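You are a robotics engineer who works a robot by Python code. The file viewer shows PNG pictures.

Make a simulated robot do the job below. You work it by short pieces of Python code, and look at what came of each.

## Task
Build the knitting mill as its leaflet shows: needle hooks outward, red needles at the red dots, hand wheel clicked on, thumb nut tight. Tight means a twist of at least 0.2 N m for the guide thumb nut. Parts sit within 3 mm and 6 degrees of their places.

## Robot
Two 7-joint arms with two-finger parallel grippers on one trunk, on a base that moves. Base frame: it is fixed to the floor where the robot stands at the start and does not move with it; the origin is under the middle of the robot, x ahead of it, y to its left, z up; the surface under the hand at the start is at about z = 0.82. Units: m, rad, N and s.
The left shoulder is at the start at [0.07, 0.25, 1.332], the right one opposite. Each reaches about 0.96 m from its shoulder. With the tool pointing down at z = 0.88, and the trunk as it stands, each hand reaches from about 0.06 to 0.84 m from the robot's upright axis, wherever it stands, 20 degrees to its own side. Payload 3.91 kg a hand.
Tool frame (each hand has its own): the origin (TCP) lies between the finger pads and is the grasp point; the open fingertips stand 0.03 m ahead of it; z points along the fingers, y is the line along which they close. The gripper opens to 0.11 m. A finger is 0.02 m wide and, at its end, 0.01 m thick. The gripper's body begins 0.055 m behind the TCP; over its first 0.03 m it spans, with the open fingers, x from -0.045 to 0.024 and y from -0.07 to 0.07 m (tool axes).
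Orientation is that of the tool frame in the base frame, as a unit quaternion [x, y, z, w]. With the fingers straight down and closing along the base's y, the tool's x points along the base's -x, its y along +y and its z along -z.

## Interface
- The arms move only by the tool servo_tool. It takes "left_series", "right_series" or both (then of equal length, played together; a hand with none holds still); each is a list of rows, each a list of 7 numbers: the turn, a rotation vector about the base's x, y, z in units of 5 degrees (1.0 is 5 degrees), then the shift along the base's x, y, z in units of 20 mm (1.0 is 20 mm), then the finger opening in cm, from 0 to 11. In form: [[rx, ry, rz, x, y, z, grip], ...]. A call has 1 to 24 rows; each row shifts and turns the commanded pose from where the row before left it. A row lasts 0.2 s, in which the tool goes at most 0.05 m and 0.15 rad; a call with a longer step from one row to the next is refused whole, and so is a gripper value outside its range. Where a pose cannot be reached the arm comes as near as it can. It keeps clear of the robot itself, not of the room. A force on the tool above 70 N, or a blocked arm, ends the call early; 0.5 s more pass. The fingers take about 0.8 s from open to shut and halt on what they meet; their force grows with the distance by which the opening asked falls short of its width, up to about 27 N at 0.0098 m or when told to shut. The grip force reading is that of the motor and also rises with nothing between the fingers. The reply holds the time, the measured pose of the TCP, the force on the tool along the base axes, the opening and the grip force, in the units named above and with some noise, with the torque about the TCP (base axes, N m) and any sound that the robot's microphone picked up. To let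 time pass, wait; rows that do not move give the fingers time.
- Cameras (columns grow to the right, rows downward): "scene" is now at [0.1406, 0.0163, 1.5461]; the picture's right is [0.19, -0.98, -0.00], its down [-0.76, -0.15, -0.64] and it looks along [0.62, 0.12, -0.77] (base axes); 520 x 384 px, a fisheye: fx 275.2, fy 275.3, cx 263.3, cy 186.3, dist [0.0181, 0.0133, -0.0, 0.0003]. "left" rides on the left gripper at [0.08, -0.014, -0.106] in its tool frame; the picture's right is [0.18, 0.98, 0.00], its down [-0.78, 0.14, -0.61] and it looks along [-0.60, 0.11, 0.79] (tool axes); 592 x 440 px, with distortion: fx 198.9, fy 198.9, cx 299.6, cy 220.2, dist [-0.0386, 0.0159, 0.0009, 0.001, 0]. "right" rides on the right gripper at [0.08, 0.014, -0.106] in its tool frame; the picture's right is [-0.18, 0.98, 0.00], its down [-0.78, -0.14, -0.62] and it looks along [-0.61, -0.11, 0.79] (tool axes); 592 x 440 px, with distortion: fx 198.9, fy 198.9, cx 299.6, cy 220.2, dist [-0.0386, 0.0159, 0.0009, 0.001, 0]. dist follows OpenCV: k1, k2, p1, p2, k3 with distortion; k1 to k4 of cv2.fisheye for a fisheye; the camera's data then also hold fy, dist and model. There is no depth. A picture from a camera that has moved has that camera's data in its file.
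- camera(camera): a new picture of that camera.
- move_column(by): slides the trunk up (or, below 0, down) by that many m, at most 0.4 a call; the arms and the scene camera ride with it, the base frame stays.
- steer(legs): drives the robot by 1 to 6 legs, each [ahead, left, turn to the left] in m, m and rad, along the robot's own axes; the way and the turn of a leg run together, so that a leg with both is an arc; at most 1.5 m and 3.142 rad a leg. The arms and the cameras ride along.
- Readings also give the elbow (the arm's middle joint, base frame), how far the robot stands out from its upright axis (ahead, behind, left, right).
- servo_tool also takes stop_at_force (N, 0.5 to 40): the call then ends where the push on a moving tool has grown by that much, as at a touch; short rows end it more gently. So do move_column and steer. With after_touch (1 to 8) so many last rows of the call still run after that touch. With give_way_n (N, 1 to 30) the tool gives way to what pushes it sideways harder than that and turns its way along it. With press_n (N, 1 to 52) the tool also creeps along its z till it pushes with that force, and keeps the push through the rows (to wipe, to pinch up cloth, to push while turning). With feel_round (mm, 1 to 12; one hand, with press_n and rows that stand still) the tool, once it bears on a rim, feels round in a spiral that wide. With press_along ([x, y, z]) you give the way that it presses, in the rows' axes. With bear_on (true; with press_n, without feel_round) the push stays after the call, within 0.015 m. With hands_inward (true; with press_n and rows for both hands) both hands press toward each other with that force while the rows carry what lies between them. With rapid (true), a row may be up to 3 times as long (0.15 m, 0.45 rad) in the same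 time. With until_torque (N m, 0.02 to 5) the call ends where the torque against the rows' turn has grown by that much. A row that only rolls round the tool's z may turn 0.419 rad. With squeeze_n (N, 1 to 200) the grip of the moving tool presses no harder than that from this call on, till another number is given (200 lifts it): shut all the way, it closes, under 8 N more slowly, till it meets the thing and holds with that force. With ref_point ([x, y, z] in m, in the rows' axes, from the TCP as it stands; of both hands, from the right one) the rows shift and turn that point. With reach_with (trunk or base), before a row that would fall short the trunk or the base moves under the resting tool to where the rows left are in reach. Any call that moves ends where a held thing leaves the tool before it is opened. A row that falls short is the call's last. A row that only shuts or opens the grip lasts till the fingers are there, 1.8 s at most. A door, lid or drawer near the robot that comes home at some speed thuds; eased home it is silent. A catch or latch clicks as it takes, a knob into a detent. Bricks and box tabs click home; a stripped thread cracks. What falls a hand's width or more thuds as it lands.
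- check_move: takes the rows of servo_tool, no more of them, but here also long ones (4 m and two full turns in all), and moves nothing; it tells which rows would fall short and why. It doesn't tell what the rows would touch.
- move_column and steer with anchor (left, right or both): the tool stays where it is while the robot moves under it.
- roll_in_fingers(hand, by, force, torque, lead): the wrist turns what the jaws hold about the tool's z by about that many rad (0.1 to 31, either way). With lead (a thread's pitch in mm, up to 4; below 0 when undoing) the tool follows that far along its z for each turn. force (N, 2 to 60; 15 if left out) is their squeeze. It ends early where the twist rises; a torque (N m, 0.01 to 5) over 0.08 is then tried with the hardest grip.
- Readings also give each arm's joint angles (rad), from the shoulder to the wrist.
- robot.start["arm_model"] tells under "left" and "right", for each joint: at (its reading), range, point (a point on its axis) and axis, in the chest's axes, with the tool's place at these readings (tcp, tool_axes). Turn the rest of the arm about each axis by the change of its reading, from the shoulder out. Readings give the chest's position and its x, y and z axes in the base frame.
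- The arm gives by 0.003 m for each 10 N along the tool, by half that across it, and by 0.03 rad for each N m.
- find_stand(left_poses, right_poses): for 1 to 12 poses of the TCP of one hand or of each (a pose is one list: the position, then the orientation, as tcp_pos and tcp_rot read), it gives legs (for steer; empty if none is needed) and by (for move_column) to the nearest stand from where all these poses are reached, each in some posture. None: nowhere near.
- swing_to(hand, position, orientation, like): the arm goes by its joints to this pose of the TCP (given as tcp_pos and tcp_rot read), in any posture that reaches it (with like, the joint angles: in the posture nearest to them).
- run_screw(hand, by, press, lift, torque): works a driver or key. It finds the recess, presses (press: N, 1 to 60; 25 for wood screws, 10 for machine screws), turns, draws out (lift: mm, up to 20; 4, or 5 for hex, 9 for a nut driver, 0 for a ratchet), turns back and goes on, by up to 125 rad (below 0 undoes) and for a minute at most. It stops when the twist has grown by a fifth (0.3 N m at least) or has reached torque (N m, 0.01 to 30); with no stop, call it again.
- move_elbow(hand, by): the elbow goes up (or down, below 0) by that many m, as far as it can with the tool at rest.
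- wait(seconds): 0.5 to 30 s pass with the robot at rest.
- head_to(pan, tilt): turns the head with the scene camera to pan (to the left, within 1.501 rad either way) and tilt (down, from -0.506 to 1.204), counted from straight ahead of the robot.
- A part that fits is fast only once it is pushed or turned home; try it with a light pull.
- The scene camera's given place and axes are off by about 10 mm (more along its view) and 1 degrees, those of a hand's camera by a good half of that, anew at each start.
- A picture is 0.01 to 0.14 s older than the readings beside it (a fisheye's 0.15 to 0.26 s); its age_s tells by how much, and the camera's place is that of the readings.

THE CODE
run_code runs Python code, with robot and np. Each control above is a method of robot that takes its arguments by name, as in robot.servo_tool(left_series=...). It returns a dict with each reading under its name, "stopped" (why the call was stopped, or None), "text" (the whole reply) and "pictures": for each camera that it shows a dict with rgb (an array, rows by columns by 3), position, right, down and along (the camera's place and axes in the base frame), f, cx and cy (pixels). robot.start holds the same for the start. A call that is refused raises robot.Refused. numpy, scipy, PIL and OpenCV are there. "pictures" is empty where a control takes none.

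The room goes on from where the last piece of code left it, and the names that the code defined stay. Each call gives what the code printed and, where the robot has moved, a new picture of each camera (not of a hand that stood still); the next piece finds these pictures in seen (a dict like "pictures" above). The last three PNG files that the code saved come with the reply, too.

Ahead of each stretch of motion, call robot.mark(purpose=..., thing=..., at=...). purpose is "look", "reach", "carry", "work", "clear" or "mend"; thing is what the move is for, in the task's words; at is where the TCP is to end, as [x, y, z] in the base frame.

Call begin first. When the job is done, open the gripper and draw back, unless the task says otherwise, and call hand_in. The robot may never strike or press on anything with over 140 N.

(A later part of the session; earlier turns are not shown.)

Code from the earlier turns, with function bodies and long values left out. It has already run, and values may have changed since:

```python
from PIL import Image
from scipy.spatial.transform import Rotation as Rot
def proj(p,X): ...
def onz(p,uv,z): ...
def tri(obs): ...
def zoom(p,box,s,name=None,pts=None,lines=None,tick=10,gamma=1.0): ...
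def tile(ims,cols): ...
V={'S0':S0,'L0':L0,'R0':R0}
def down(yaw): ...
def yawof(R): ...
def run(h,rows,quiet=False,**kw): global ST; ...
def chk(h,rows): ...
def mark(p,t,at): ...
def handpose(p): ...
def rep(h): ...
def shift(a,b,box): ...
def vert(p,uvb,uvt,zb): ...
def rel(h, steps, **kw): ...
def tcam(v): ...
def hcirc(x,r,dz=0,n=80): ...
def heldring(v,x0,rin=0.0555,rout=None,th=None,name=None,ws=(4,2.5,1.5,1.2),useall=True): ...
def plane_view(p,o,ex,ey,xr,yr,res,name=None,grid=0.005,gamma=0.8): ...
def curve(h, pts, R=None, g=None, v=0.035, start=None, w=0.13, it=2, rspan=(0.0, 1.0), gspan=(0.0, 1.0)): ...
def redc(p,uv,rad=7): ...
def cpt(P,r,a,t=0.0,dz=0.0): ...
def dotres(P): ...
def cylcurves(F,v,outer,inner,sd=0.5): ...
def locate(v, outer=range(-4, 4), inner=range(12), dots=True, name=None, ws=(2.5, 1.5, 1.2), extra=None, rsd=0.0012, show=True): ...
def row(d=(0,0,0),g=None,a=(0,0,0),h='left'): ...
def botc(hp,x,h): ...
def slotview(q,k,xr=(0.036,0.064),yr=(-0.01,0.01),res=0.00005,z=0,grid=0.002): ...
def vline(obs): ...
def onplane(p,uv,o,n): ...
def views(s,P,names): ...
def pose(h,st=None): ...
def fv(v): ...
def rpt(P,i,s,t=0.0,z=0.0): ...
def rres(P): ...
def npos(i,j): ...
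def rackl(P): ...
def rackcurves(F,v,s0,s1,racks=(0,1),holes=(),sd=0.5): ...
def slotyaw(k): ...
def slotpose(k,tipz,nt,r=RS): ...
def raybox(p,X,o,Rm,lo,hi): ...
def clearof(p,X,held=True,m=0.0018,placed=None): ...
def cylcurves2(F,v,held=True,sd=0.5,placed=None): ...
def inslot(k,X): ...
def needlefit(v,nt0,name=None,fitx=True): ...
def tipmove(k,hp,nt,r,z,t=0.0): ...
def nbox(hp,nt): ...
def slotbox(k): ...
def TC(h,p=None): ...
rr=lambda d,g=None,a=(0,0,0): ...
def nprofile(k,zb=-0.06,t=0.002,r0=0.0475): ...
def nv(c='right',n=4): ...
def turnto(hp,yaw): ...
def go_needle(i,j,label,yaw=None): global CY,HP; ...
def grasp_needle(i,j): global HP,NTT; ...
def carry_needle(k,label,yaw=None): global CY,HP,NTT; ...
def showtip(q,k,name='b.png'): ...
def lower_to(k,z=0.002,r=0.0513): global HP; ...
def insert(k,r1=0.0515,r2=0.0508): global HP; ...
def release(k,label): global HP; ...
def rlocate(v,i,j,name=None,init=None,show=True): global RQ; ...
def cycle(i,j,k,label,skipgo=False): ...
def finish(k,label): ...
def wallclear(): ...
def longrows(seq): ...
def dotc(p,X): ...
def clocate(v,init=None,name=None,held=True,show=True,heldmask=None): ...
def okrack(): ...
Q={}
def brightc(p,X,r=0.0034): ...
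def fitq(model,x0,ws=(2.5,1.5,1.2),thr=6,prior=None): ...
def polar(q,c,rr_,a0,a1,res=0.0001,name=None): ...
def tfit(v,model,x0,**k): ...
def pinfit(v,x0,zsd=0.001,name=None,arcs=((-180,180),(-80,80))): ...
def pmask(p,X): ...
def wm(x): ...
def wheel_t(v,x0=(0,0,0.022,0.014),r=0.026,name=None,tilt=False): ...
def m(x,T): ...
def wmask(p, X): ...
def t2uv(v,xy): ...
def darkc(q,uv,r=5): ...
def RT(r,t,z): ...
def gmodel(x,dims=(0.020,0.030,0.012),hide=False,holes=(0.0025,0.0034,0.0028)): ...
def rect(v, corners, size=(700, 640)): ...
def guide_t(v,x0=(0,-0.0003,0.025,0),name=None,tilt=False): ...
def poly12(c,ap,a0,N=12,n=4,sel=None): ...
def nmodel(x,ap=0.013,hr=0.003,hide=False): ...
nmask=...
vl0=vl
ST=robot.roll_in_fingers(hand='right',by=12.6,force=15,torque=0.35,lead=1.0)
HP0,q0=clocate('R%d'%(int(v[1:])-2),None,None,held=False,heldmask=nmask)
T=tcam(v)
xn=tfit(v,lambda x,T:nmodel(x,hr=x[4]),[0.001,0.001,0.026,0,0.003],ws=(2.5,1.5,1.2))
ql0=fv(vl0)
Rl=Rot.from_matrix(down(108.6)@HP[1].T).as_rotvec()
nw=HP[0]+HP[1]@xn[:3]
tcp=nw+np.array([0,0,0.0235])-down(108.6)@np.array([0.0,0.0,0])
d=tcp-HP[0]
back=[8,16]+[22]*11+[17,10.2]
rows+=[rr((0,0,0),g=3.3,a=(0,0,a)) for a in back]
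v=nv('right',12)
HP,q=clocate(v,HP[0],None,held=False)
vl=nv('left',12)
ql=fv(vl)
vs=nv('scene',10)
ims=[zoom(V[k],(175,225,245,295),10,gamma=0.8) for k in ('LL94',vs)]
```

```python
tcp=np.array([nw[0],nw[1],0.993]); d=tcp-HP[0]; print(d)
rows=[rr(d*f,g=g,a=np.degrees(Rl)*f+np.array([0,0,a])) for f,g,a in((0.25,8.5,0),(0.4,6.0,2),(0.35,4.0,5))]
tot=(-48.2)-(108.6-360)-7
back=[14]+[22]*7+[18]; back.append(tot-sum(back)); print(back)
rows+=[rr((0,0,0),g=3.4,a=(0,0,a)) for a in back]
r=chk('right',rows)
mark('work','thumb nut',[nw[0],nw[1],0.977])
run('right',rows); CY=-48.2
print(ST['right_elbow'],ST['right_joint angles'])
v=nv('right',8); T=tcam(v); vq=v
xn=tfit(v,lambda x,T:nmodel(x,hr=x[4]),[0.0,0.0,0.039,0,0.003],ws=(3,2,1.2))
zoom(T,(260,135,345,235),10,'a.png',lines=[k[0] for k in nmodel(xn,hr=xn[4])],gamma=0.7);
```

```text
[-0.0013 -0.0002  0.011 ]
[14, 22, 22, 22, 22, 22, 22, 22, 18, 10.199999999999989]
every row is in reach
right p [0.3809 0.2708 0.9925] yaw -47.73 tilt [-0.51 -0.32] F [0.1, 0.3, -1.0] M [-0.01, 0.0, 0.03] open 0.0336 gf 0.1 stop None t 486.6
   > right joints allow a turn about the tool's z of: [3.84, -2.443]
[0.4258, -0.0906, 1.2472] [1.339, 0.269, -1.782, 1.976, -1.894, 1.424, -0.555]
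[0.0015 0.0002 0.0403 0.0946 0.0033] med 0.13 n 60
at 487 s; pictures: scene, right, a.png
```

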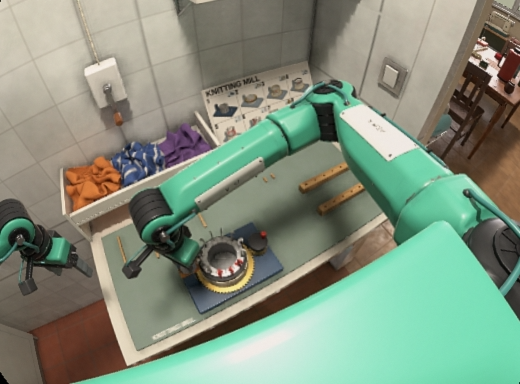

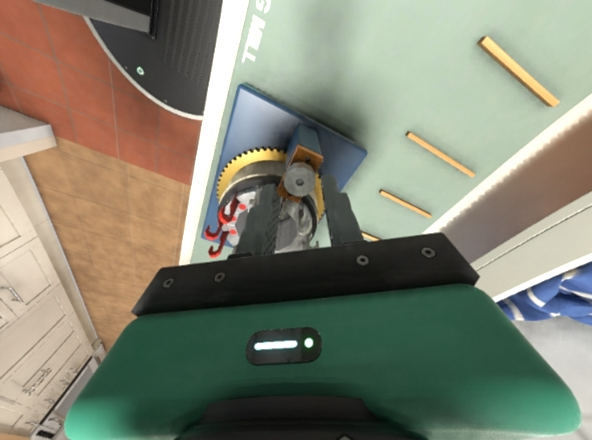

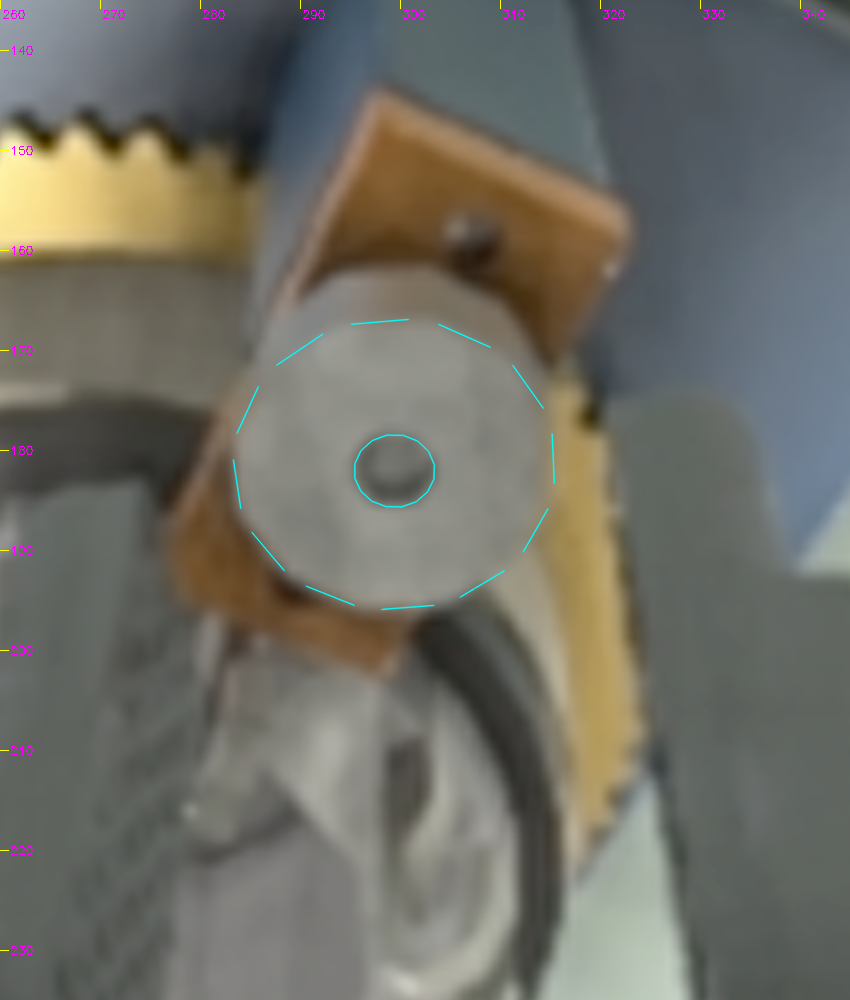

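```python
Rh=handpose(fv(vq))[1]
dn=Rh@xn[:3]                       # nut top from the TCP
Rt=down(-53.0); Rl=np.degrees(Rot.from_matrix(Rt@Rh.T).as_rotvec())
d=dn-Rt@np.array([0.0,-0.0001,0.0235]); print(d,Rl)
run('right',[rr(d*np.array([fx,fx,fz]),g=3.3,a=Rl*fx) for fx,fz in((0.6,0.2),(0.4,0.3),(0,0.3),(0,0.2))],quiet=True)
TURN=[0.0]
def prof(a):
    n=max(3,int(np.ceil(abs(a)/20+1.0))); w=np.ones(n); w[0]=w[-1]=0.5; return a*w/w.sum()
def stroke(a,tq=0.12):
    run('right',[rr((0,0,0),g=0)],quiet=True,squeeze_n=10)
    y0=yawof(Rot.from_quat(ST['right_tcp_rot']).as_matrix()); op=ST['right_opening']
    run('right',[rr((0,0,-0.001*x/360),g=0,a=(0,0,-x)) for x in prof(a)],quiet=True,until_torque=tq)
    y1=yawof(Rot.from_quat(ST['right_tcp_rot']).as_matrix()); t=(y0-y1)%360; TURN[0]+=t
    print('turned %.0f'%t,'total %.0f'%TURN[0],'yaw %.1f'%y1,'open',op,ST['right_opening'],'F',ST['right_wrist_force'],'M',ST['right_moment'],'z',ST['right_tcp_pos'][2],'t',ST['clock'],ST['stopped'],[l for l in ST['text'].split('\n') if l.startswith('heard')])
    return ST['stopped']
def unwind(a):
    run('right',[rr((0,0,0),g=3.2)]+[rr((0,0,0),g=3.2,a=(0,0,x)) for x in prof(a)],quiet=True)
st=stroke(90)
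if not st:
    unwind(120); st=stroke(120)
v=nv('right',6); T=tcam(v)
xn=tfit(v,lambda x,T:nmodel(x,hide=True),[0.0,0.0,0.0235,0],ws=(3,2,1.2))
zoom(T,(260,135,345,245),9,'a.png',lines=[k[0] for k in nmodel(xn)],gamma=0.7)
vl=nv('left',6); zoom(fv(vl),(0,120,100,210),10,'b.png',gamma=0.7);
```

```text
[-0.0005  0.001  -0.0168] [ 0.5249  0.2973 -5.2707]
turned 90 total 90 yaw -143.2 open 0.0264 0.0264 F [-3.8, 0.8, 1.4] M [0.0, 0.09, 0.02] z 0.9767 t 490.9 None []
turned 120 total 210 yaw -142.9 open 0.0258 0.0256 F [-2.0, -0.5, 1.2] M [-0.03, 0.04, 0.04] z 0.9766 t 497.6 None []
[0.0009 0.0001 0.0226 0.0415] med 0.18 n 34
at 498 s; pictures: scene, right, a.png, b.png
```

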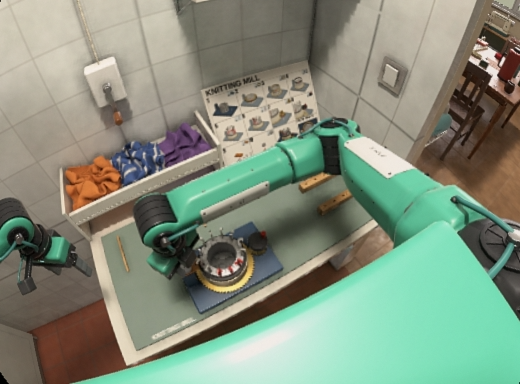

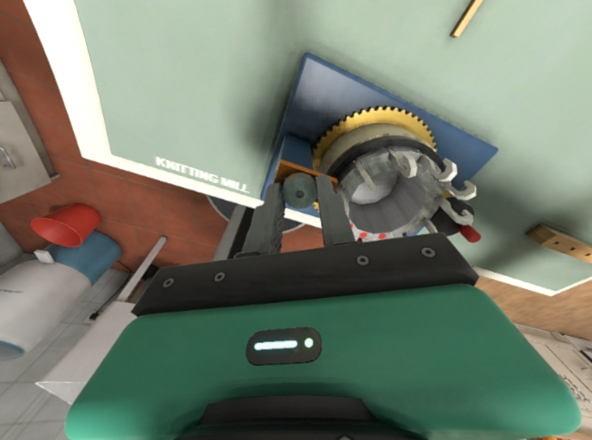

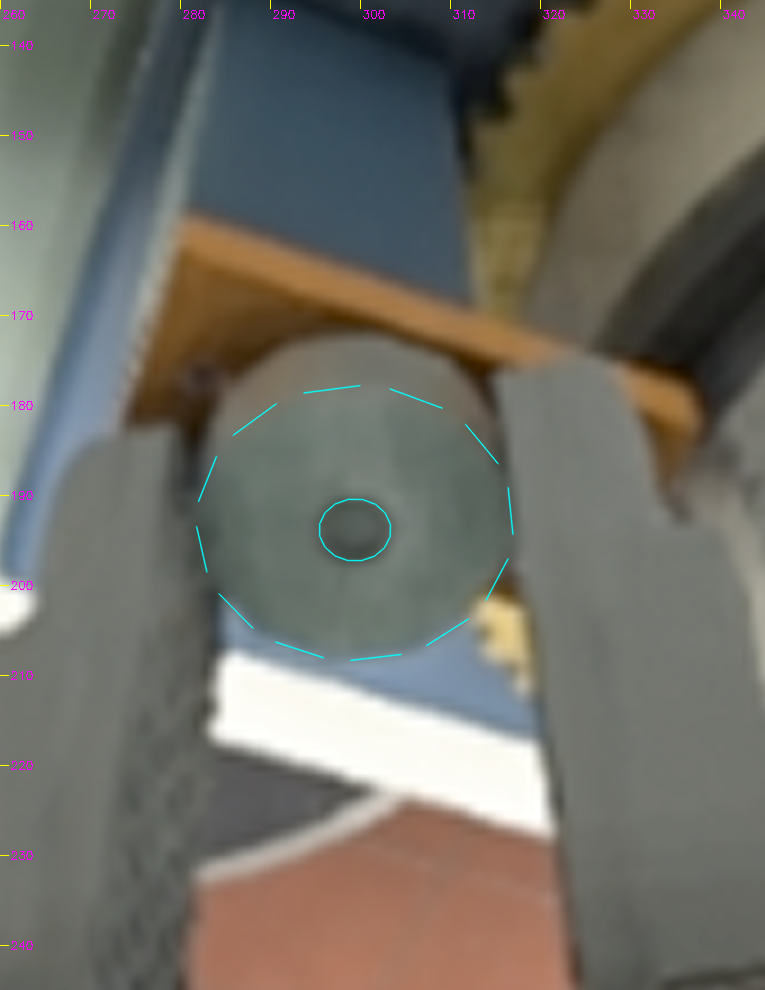

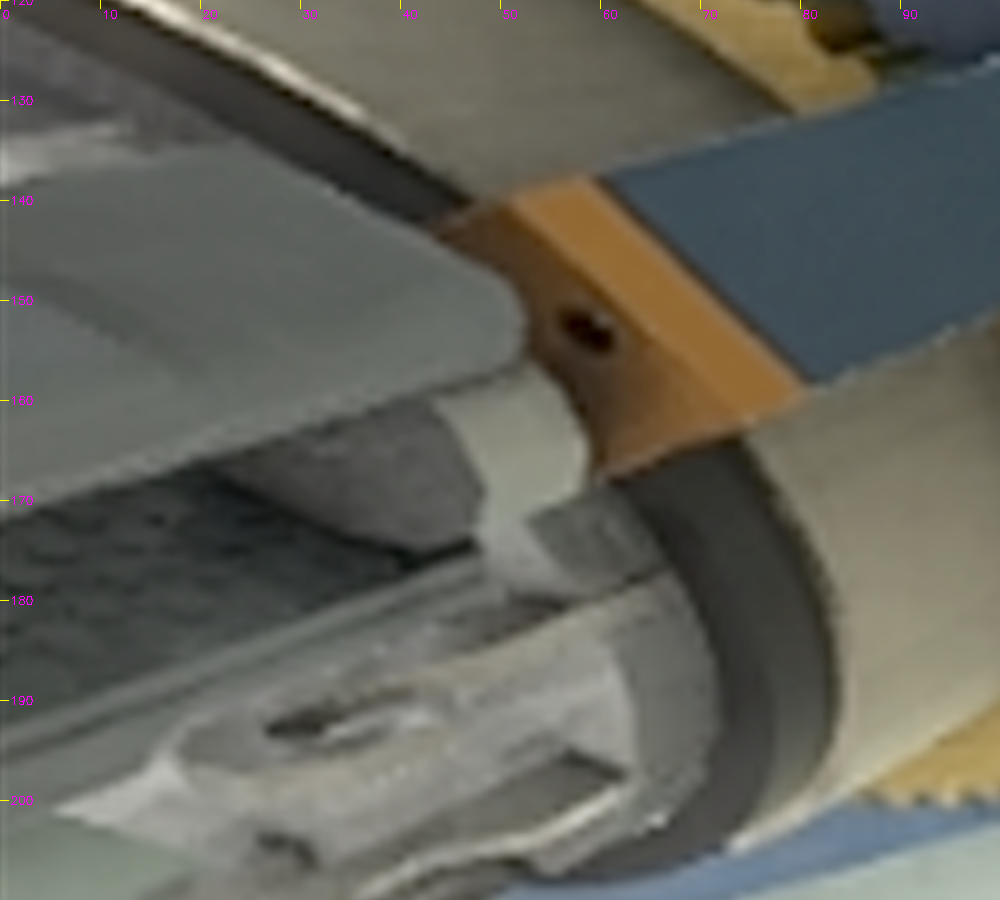

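```python
def unwind(a,d=(0,0,0)):
    run('right',[rr((0,0,0),g=3.2)]+[rr(np.array(d)*x/a,g=3.2,a=(0,0,x)) for x in prof(a)],quiet=True)
for i in range(5):
    unwind(120,(-0.0004,0,0) if i==0 else (0,0,0)); st=stroke(120)
    if st: break
v=nv('right',6); T=tcam(v)
xn=tfit(v,lambda x,T:nmodel(x,hide=True),[0.0,0.0,0.0235,0],ws=(3,2,1.2))
zoom(T,(260,135,345,245),9,'a.png',lines=[k[0] for k in nmodel(xn)],gamma=0.7)
vl=nv('left',6); zoom(fv(vl),(0,120,100,210),10,'b.png',gamma=0.7);
```

```text
turned 120 total 330 yaw -142.9 open 0.0258 0.0253 F [-1.9, -0.6, 0.4] M [-0.03, 0.01, 0.0] z 0.9751 t 502.9 None []
turned 120 total 450 yaw -143.4 open 0.0262 0.0255 F [0.2, 2.2, -0.4] M [0.05, 0.01, 0.01] z 0.9744 t 508.4 None []
turned 120 total 570 yaw -143.0 open 0.0263 0.0255 F [-1.2, 0.6, 2.0] M [0.03, 0.04, 0.05] z 0.9741 t 514.2 None []
turned 120 total 690 yaw -143.2 open 0.0263 0.0254 F [-2.0, -0.1, 2.1] M [0.08, 0.07, -0.02] z 0.9736 t 519.3 None []
turned 120 total 811 yaw -143.3 open 0.0262 0.0255 F [-1.2, 1.4, 0.4] M [-0.06, 0.0, 0.06] z 0.972 t 524.7 None []
[ 0.0007 -0.0002  0.0212  0.2146] med 0.15 n 24
at 525 s; pictures: scene, a.png, b.png
```

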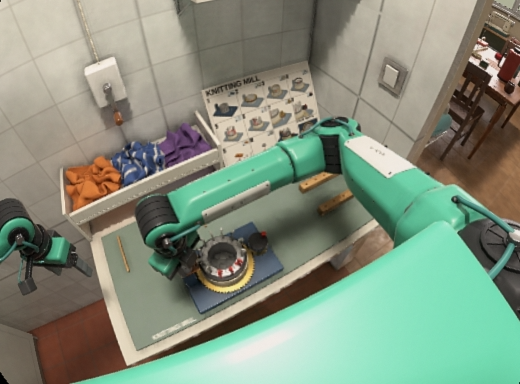

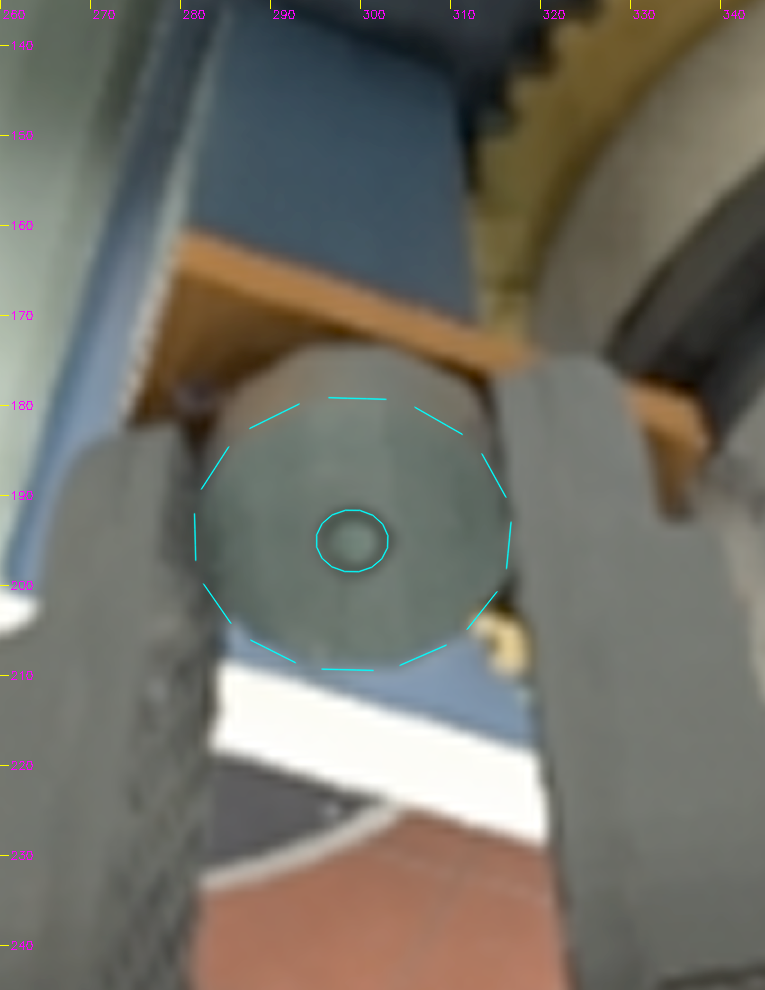

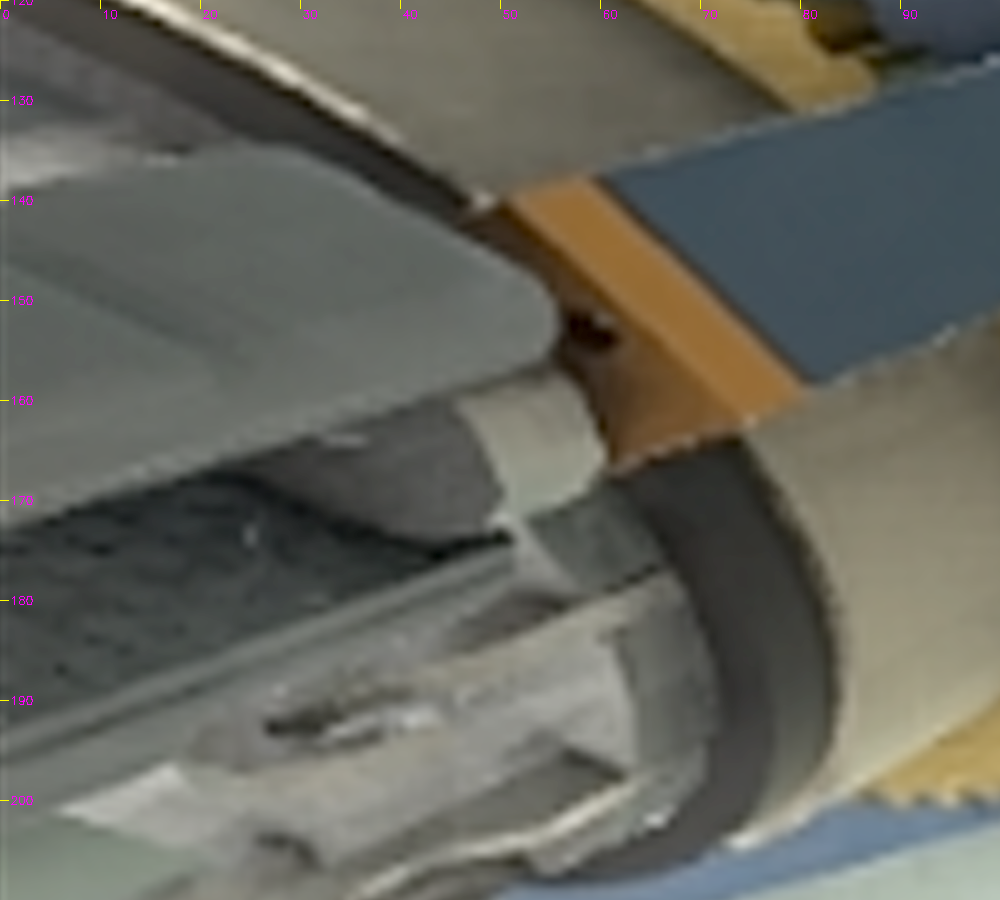

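```python
for i in range(5):
    unwind(120,(0,0,0.0012) if i==0 else (0,0,0.0002)); st=stroke(120)
    if st: break
v=nv('right',6); T=tcam(v)
xn=tfit(v,lambda x,T:nmodel(x,hide=True),[0.0,0.0,0.0235,0],ws=(3,2,1.2))
zoom(T,(260,135,345,245),9,'a.png',lines=[k[0] for k in nmodel(xn)],gamma=0.7)
vl=nv('left',6); zoom(fv(vl),(0,120,100,210),10,'b.png',gamma=0.7);
```

```text
turned 32 total 843 yaw -54.8 open 0.0266 0.0267 F [1.5, -1.5, -0.6] M [-0.04, -0.04, -0.06] z 0.9747 t 529.3 stopped in row 4 (right hand): the torque grew by the amount asked; the commanded pose is now the measured one []
[0.0016 0.0001 0.021  0.0415] med 0.25 n 38
at 529 s; pictures: scene, right, a.png, b.png
```

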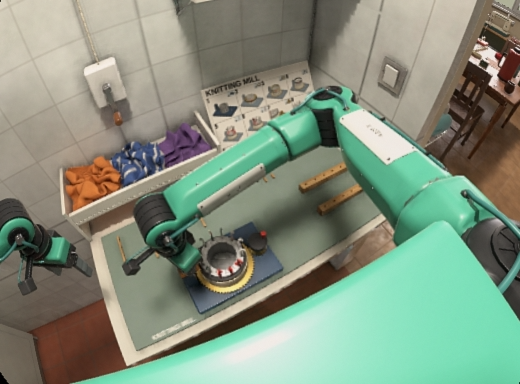

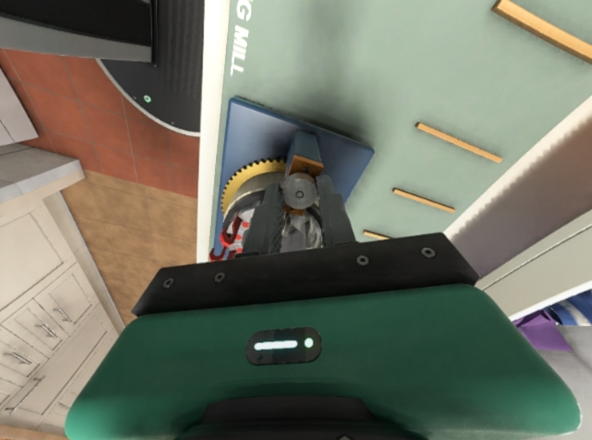

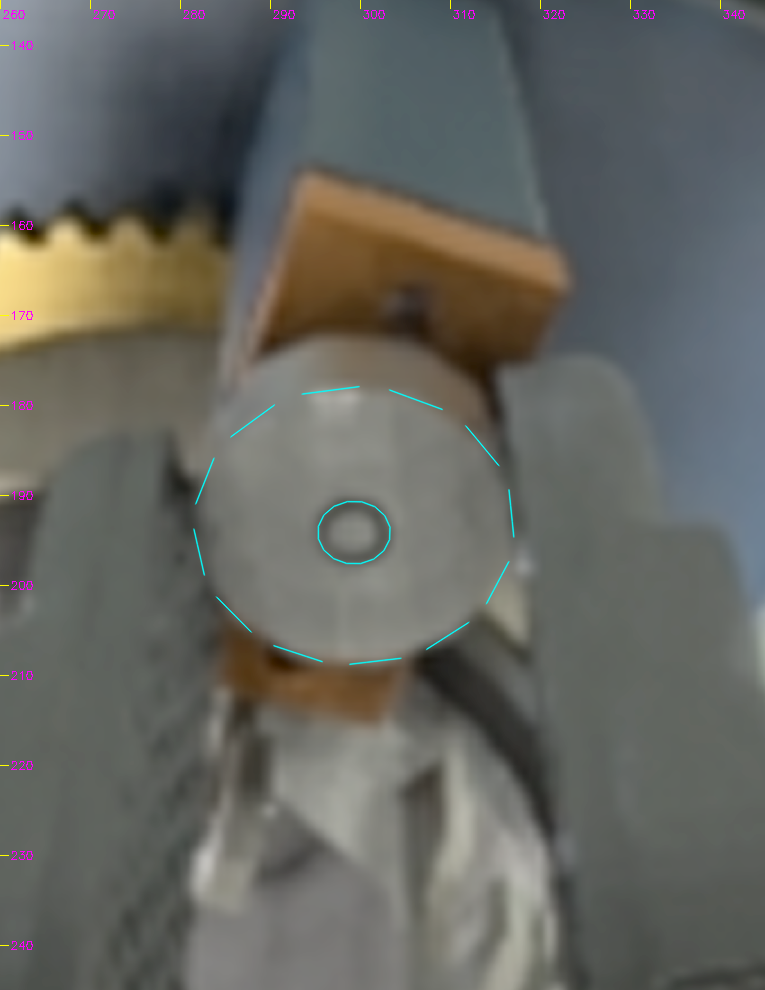

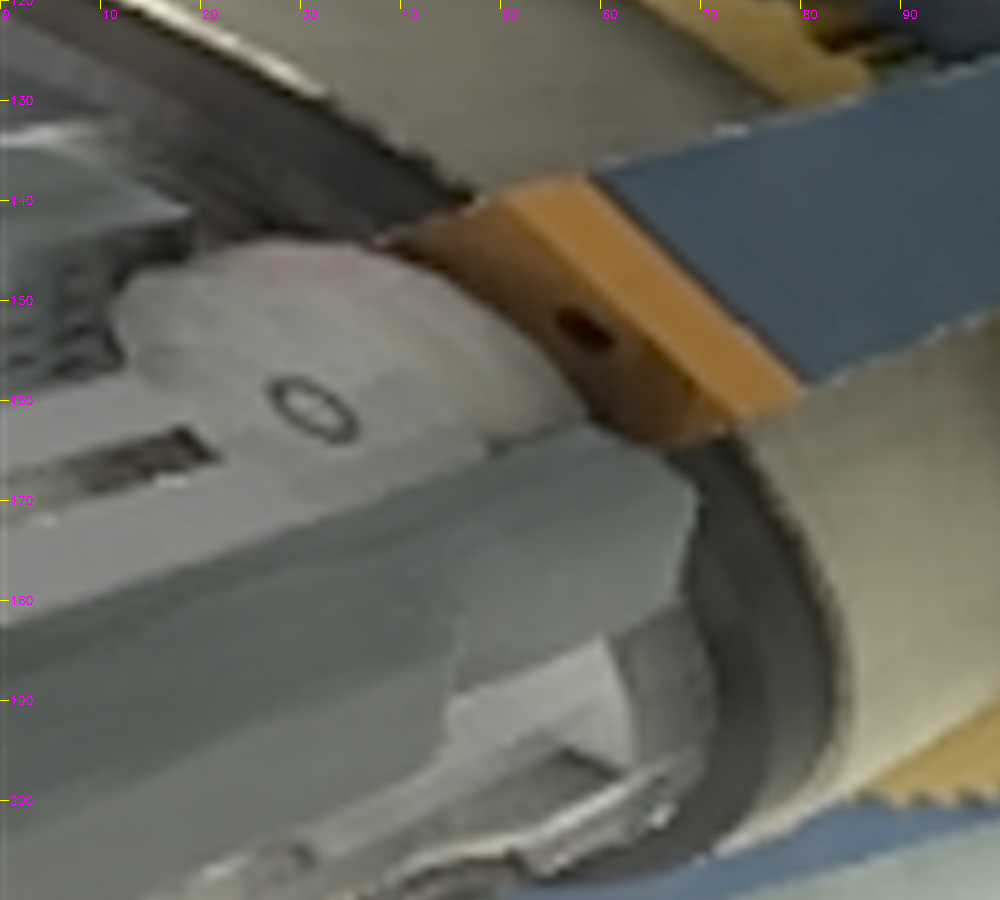

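```python
run('right',[rr((0,0,0),g=0)],squeeze_n=200)
y0=yawof(Rot.from_quat(ST['right_tcp_rot']).as_matrix()); vA=v; vlA=vl
run('right',[rr((0,0,0),g=0,a=(0,0,-1.6))]*24,until_torque=0.35)
y1=yawof(Rot.from_quat(ST['right_tcp_rot']).as_matrix()); print('turned',y0-y1,ST['right_moment'],ST['right_opening'])
v=nv('right',6); T=tcam(v)
xn=tfit(v,lambda x,T:nmodel(x,hide=True),xn,ws=(3,2,1.2))
zoom(T,(260,135,345,245),9,'a.png',lines=[k[0] for k in nmodel(xn)],gamma=0.7)
vl=nv('left',6); zoom(fv(vl),(0,120,100,210),10,'b.png',gamma=0.7);
print(shift(V[vlA],V[vl],(62,118,130,160)))
```

```text
right p [0.3797 0.2727 0.9741] yaw -54.85 tilt [0.01 0.15] F [1.36, -1.05, -0.4] M [-0.02, -0.1, 0.0] open 0.0259 gf 25.5 stop None t 529.8
   > right joints allow a turn about the tool's z of: [3.84, -2.618]
right p [0.3785 0.2729 0.9735] yaw -92.50 tilt [0.31 0.22] F [-2.1, 0.3, 0.1] M [0.02, -0.07, 0.28] open 0.025 gf 23.9 stop None t 537.1
   > right joints allow a turn about the tool's z of: [3.142, -3.316]
turned 37.66050897051258 [0.02, -0.07, 0.28] 0.025
[ 0.0012  0.0004  0.021  -0.0592] med 0.11 n 23
[0.487  0.3521]
at 537 s; pictures: scene, right, a.png, b.png
```

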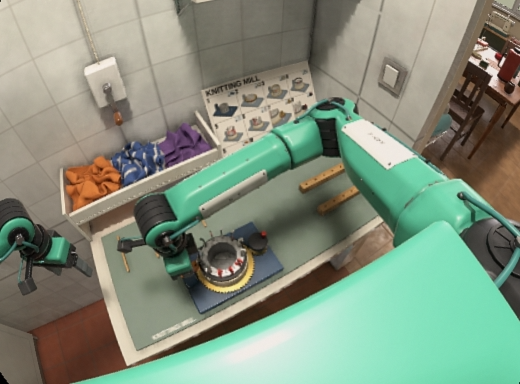

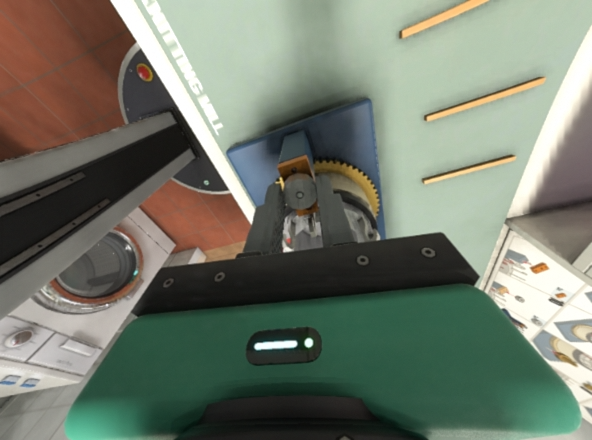

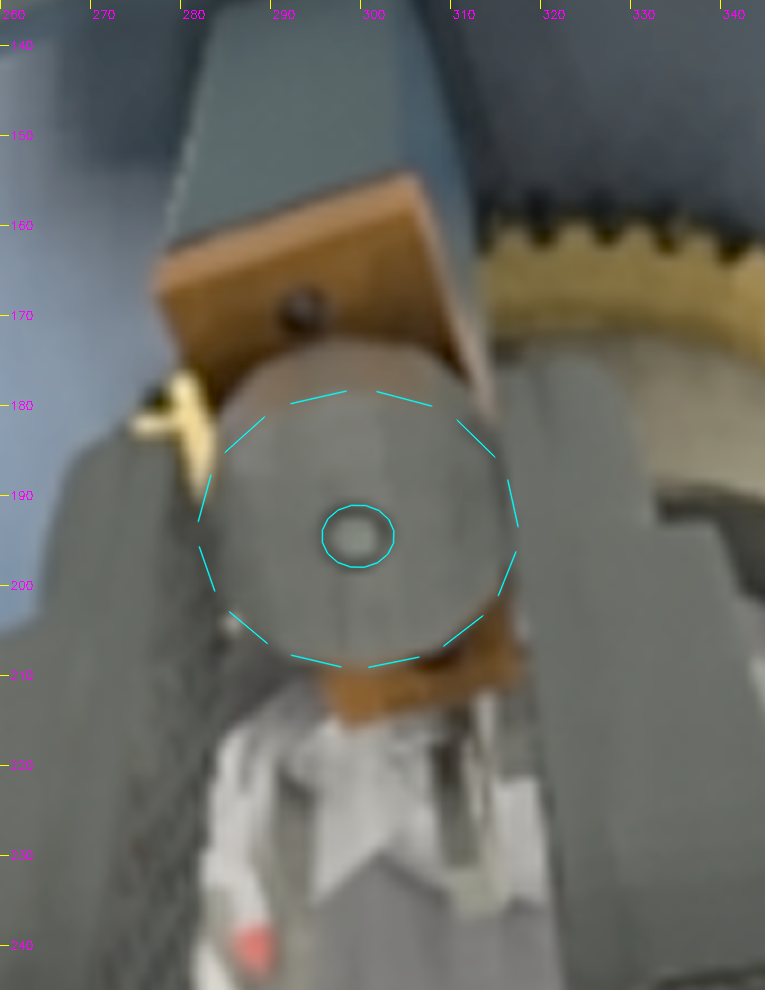

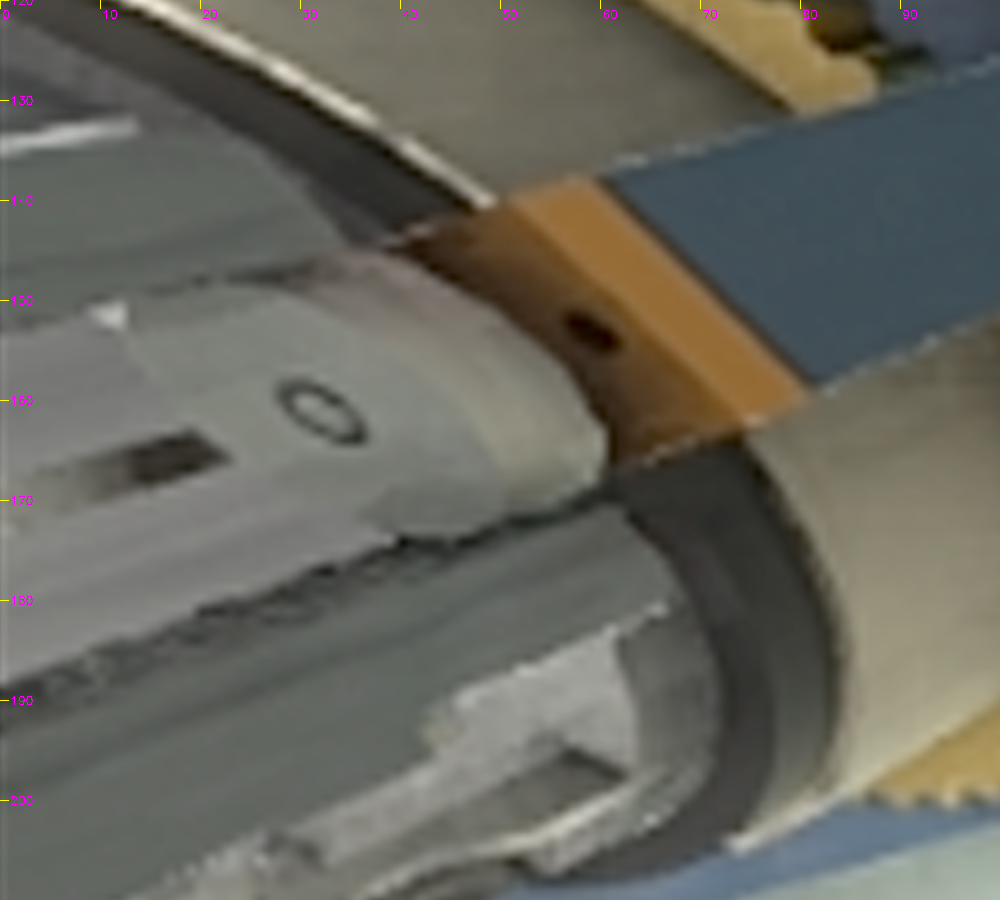

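```python
r=robot.camera(camera='right'); print([k for k in r.keys()])
if 'right_moment' in r:
    Ms=np.array([robot.camera(camera='right')['right_moment'] for i in range(15)]); print(Ms.mean(0),Ms.std(0))
else:
    Ms=np.array([robot.wait(seconds=0.5)['right_moment'] for i in range(4)]); print(Ms,Ms.mean(0))
ims=[]
for k in (vA,v):
    T=tcam(k); c=onz(T,(299.4,194.3),0.022)
    im=plane_view(T,c,(0,1,0),(-1,0,0),(-0.02,0.02),(-0.022,0.02),0.00007,gamma=0.7,grid=0); ims.append(im)
Image.fromarray(tile(ims,2)).save('a.png')
```

```text
['stopped', 'text', 'taken', 'pictures']
[[-0.01  0.01  0.19]
 [ 0.11  0.17  0.15]
 [ 0.1   0.1   0.12]
 [ 0.11  0.04  0.1 ]] [0.0775 0.08   0.14  ]
at 539 s; pictures: scene, a.png
```

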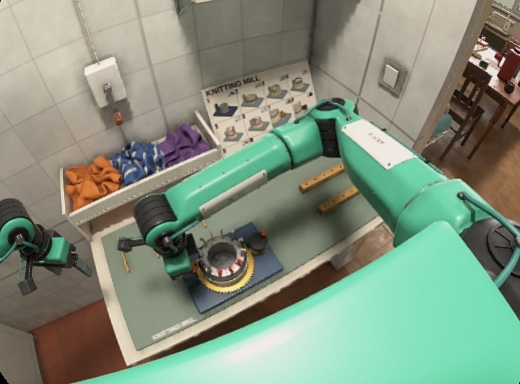

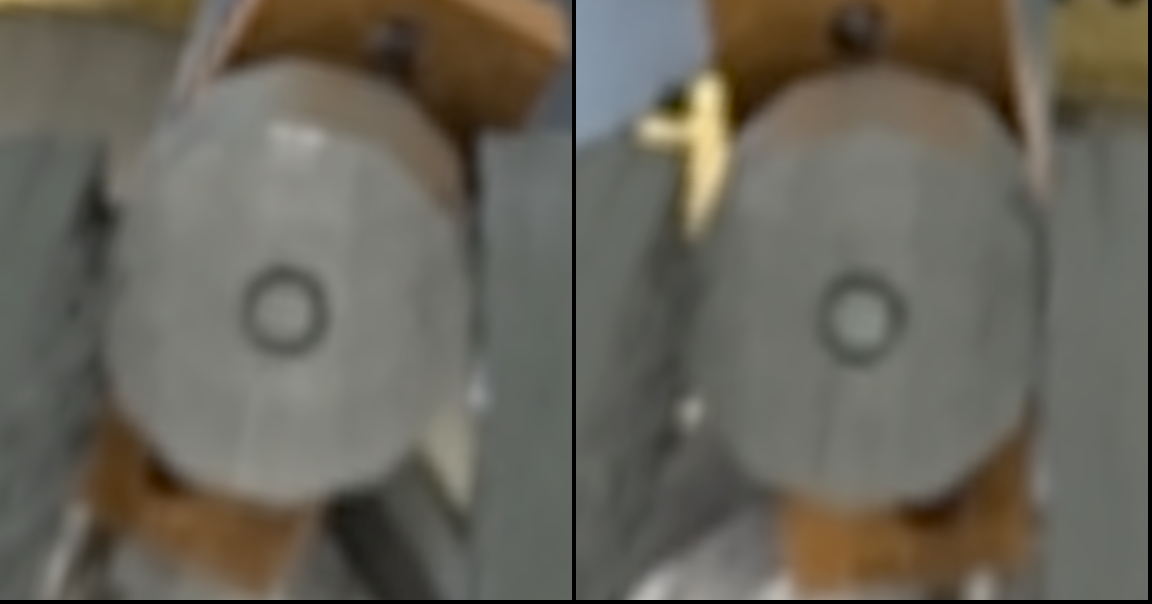

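```python
y0=yawof(Rot.from_quat(ST['right_tcp_rot']).as_matrix()); vB=v; vlB=vl
run('right',[rr((0,0,0),g=0,a=(0,0,-2.5))]*16,until_torque=0.30)
y1=yawof(Rot.from_quat(ST['right_tcp_rot']).as_matrix()); print('turned',y0-y1,ST['right_moment'],ST['right_opening'])
v=nv('right',8); vl=nv('left',8)
ims=[]
for k in (vA,vB,v):
    T=tcam(k); c=onz(T,(299.4,194.3),0.022)
    im=plane_view(T,c,(0,1,0),(-1,0,0),(-0.02,0.02),(-0.022,0.02),0.00009,gamma=0.7,grid=0); ims.append(im)
Image.fromarray(tile(ims,3)).save('a.png')
Image.fromarray(tile([zoom(V[k],(5,135,75,185),9,gamma=0.7) for k in (vlA,vlB,vl)],2)).save('b.png')
```

```text
right p [0.3789 0.274  0.9742] yaw -132.90 tilt [ 0.17 -0.14] F [-0.7, -0.5, 2.6] M [-0.13, -0.03, 0.21] open 0.0251 gf 23.7 stop None t 543.6
   > right joints allow a turn about the tool's z of: [2.443, -4.014]
turned 40.5406702729435 [-0.13, -0.03, 0.21] 0.0251
at 544 s; pictures: scene, right, a.png, b.png
```

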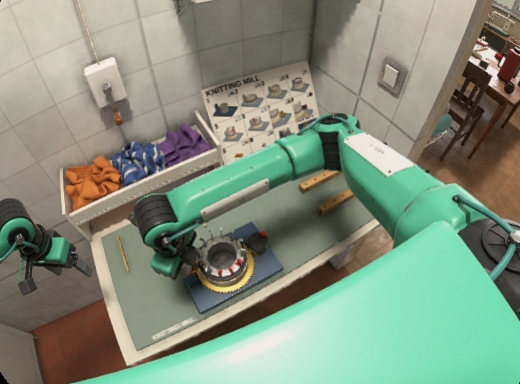

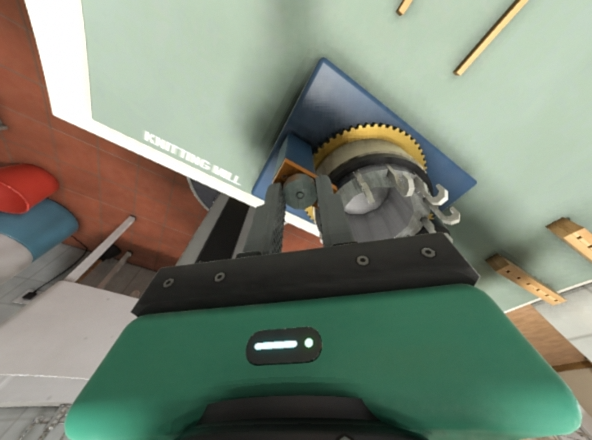

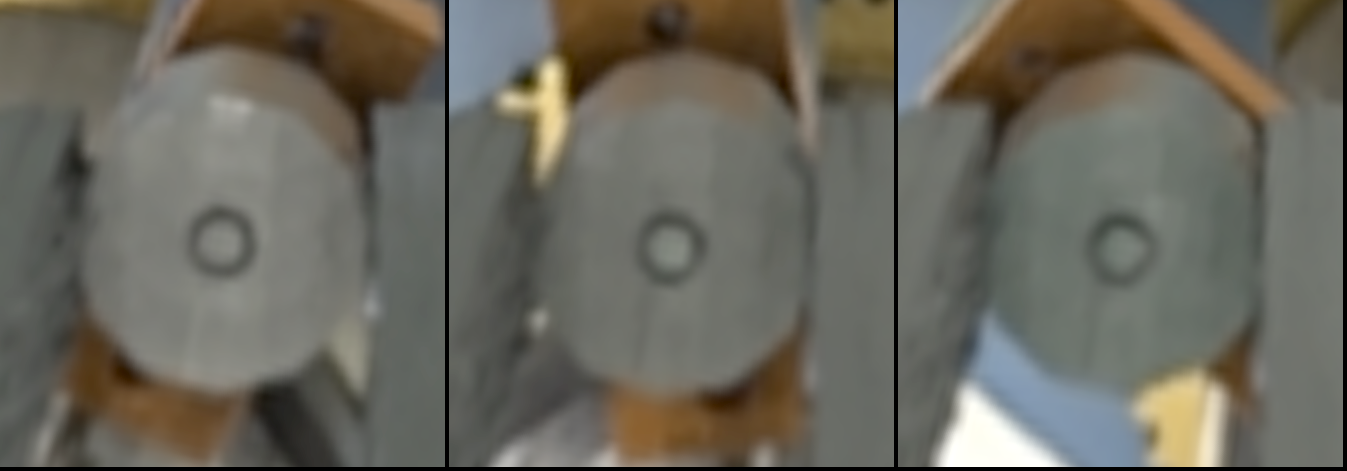

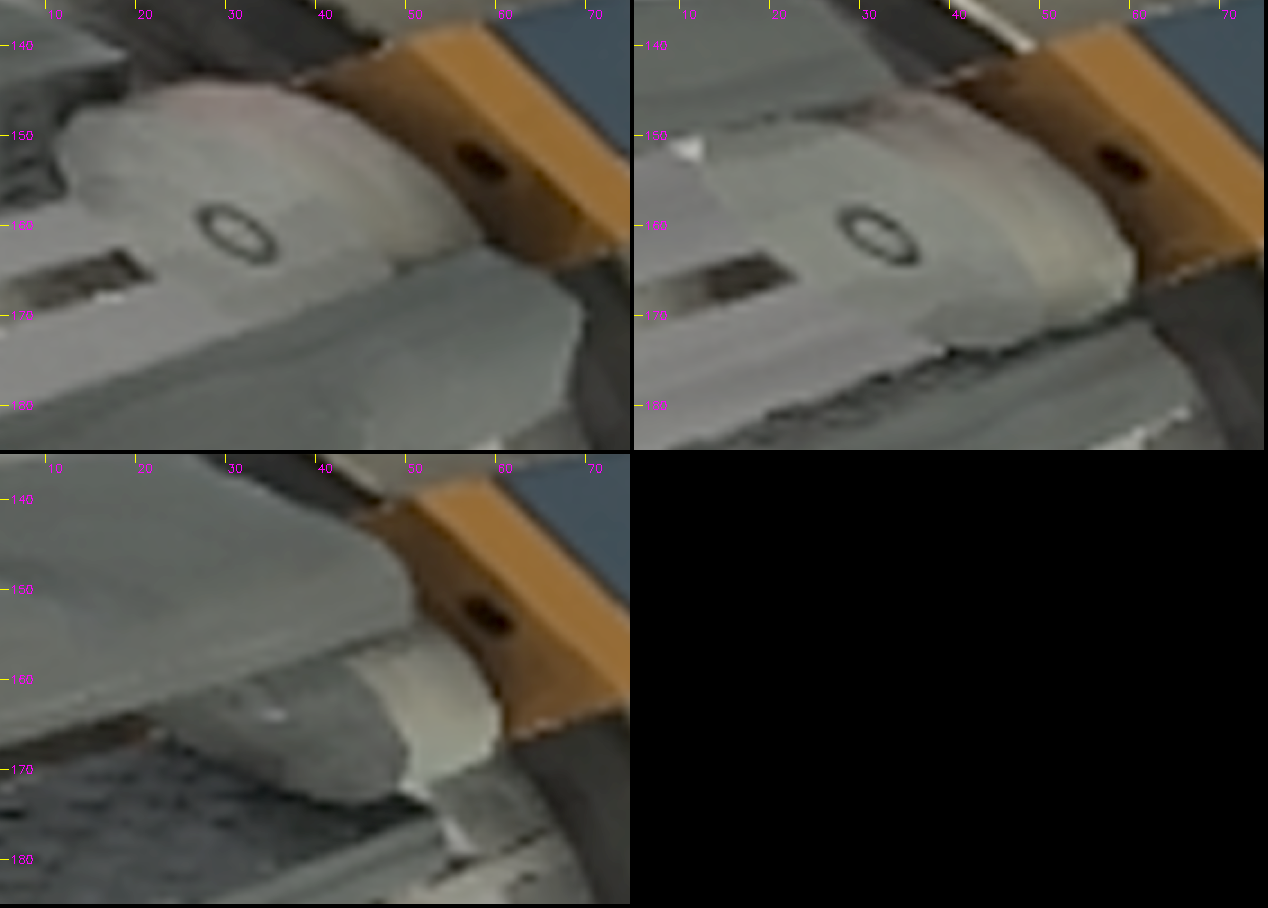

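```python
mark('clear','thumb nut',[0.382,0.272,1.06])
rows=[rr((0,0,0),g=3.3)]+[rr((0,0,dz),g=g) for dz,g in((0.008,3.4),(0.018,3.4),(0.024,4.5),(0.02,6.0),(0.01,7.0))]
run('right',rows); CY=-133
v=nv('right',10); vl=nv('left',10); vF=v
HP,q=clocate(v,np.array([0.382,0.272,1.055]),None,held=False); Q[v]=q
zoom(q,(265,90,425,220),8,'a.png',gamma=0.8)
zoom(fv(vl),(0,50,180,230),6,'b.png',gamma=0.8);
```

```text
right p [0.3787 0.2731 1.0543] yaw -133.36 tilt [ 0.02 -0.09] F [-0.3, -0.3, 0.5] M [0.0, 0.01, 0.03] open 0.0696 gf 0.1 stop None t 545.5
   > right joints allow a turn about the tool's z of: [2.269, -3.84]
R128 hand [0.3817 0.2735 1.0545] yaw -133.46 [ 0.02 -0.1 ] d [ 3.   0.4  0.2  0.  -0.1 -1.7] +- [0.69 0.5  0.93] b [0.14] med 0.14 42 dots 2
at 545 s; pictures: scene, right, a.png, b.png
```

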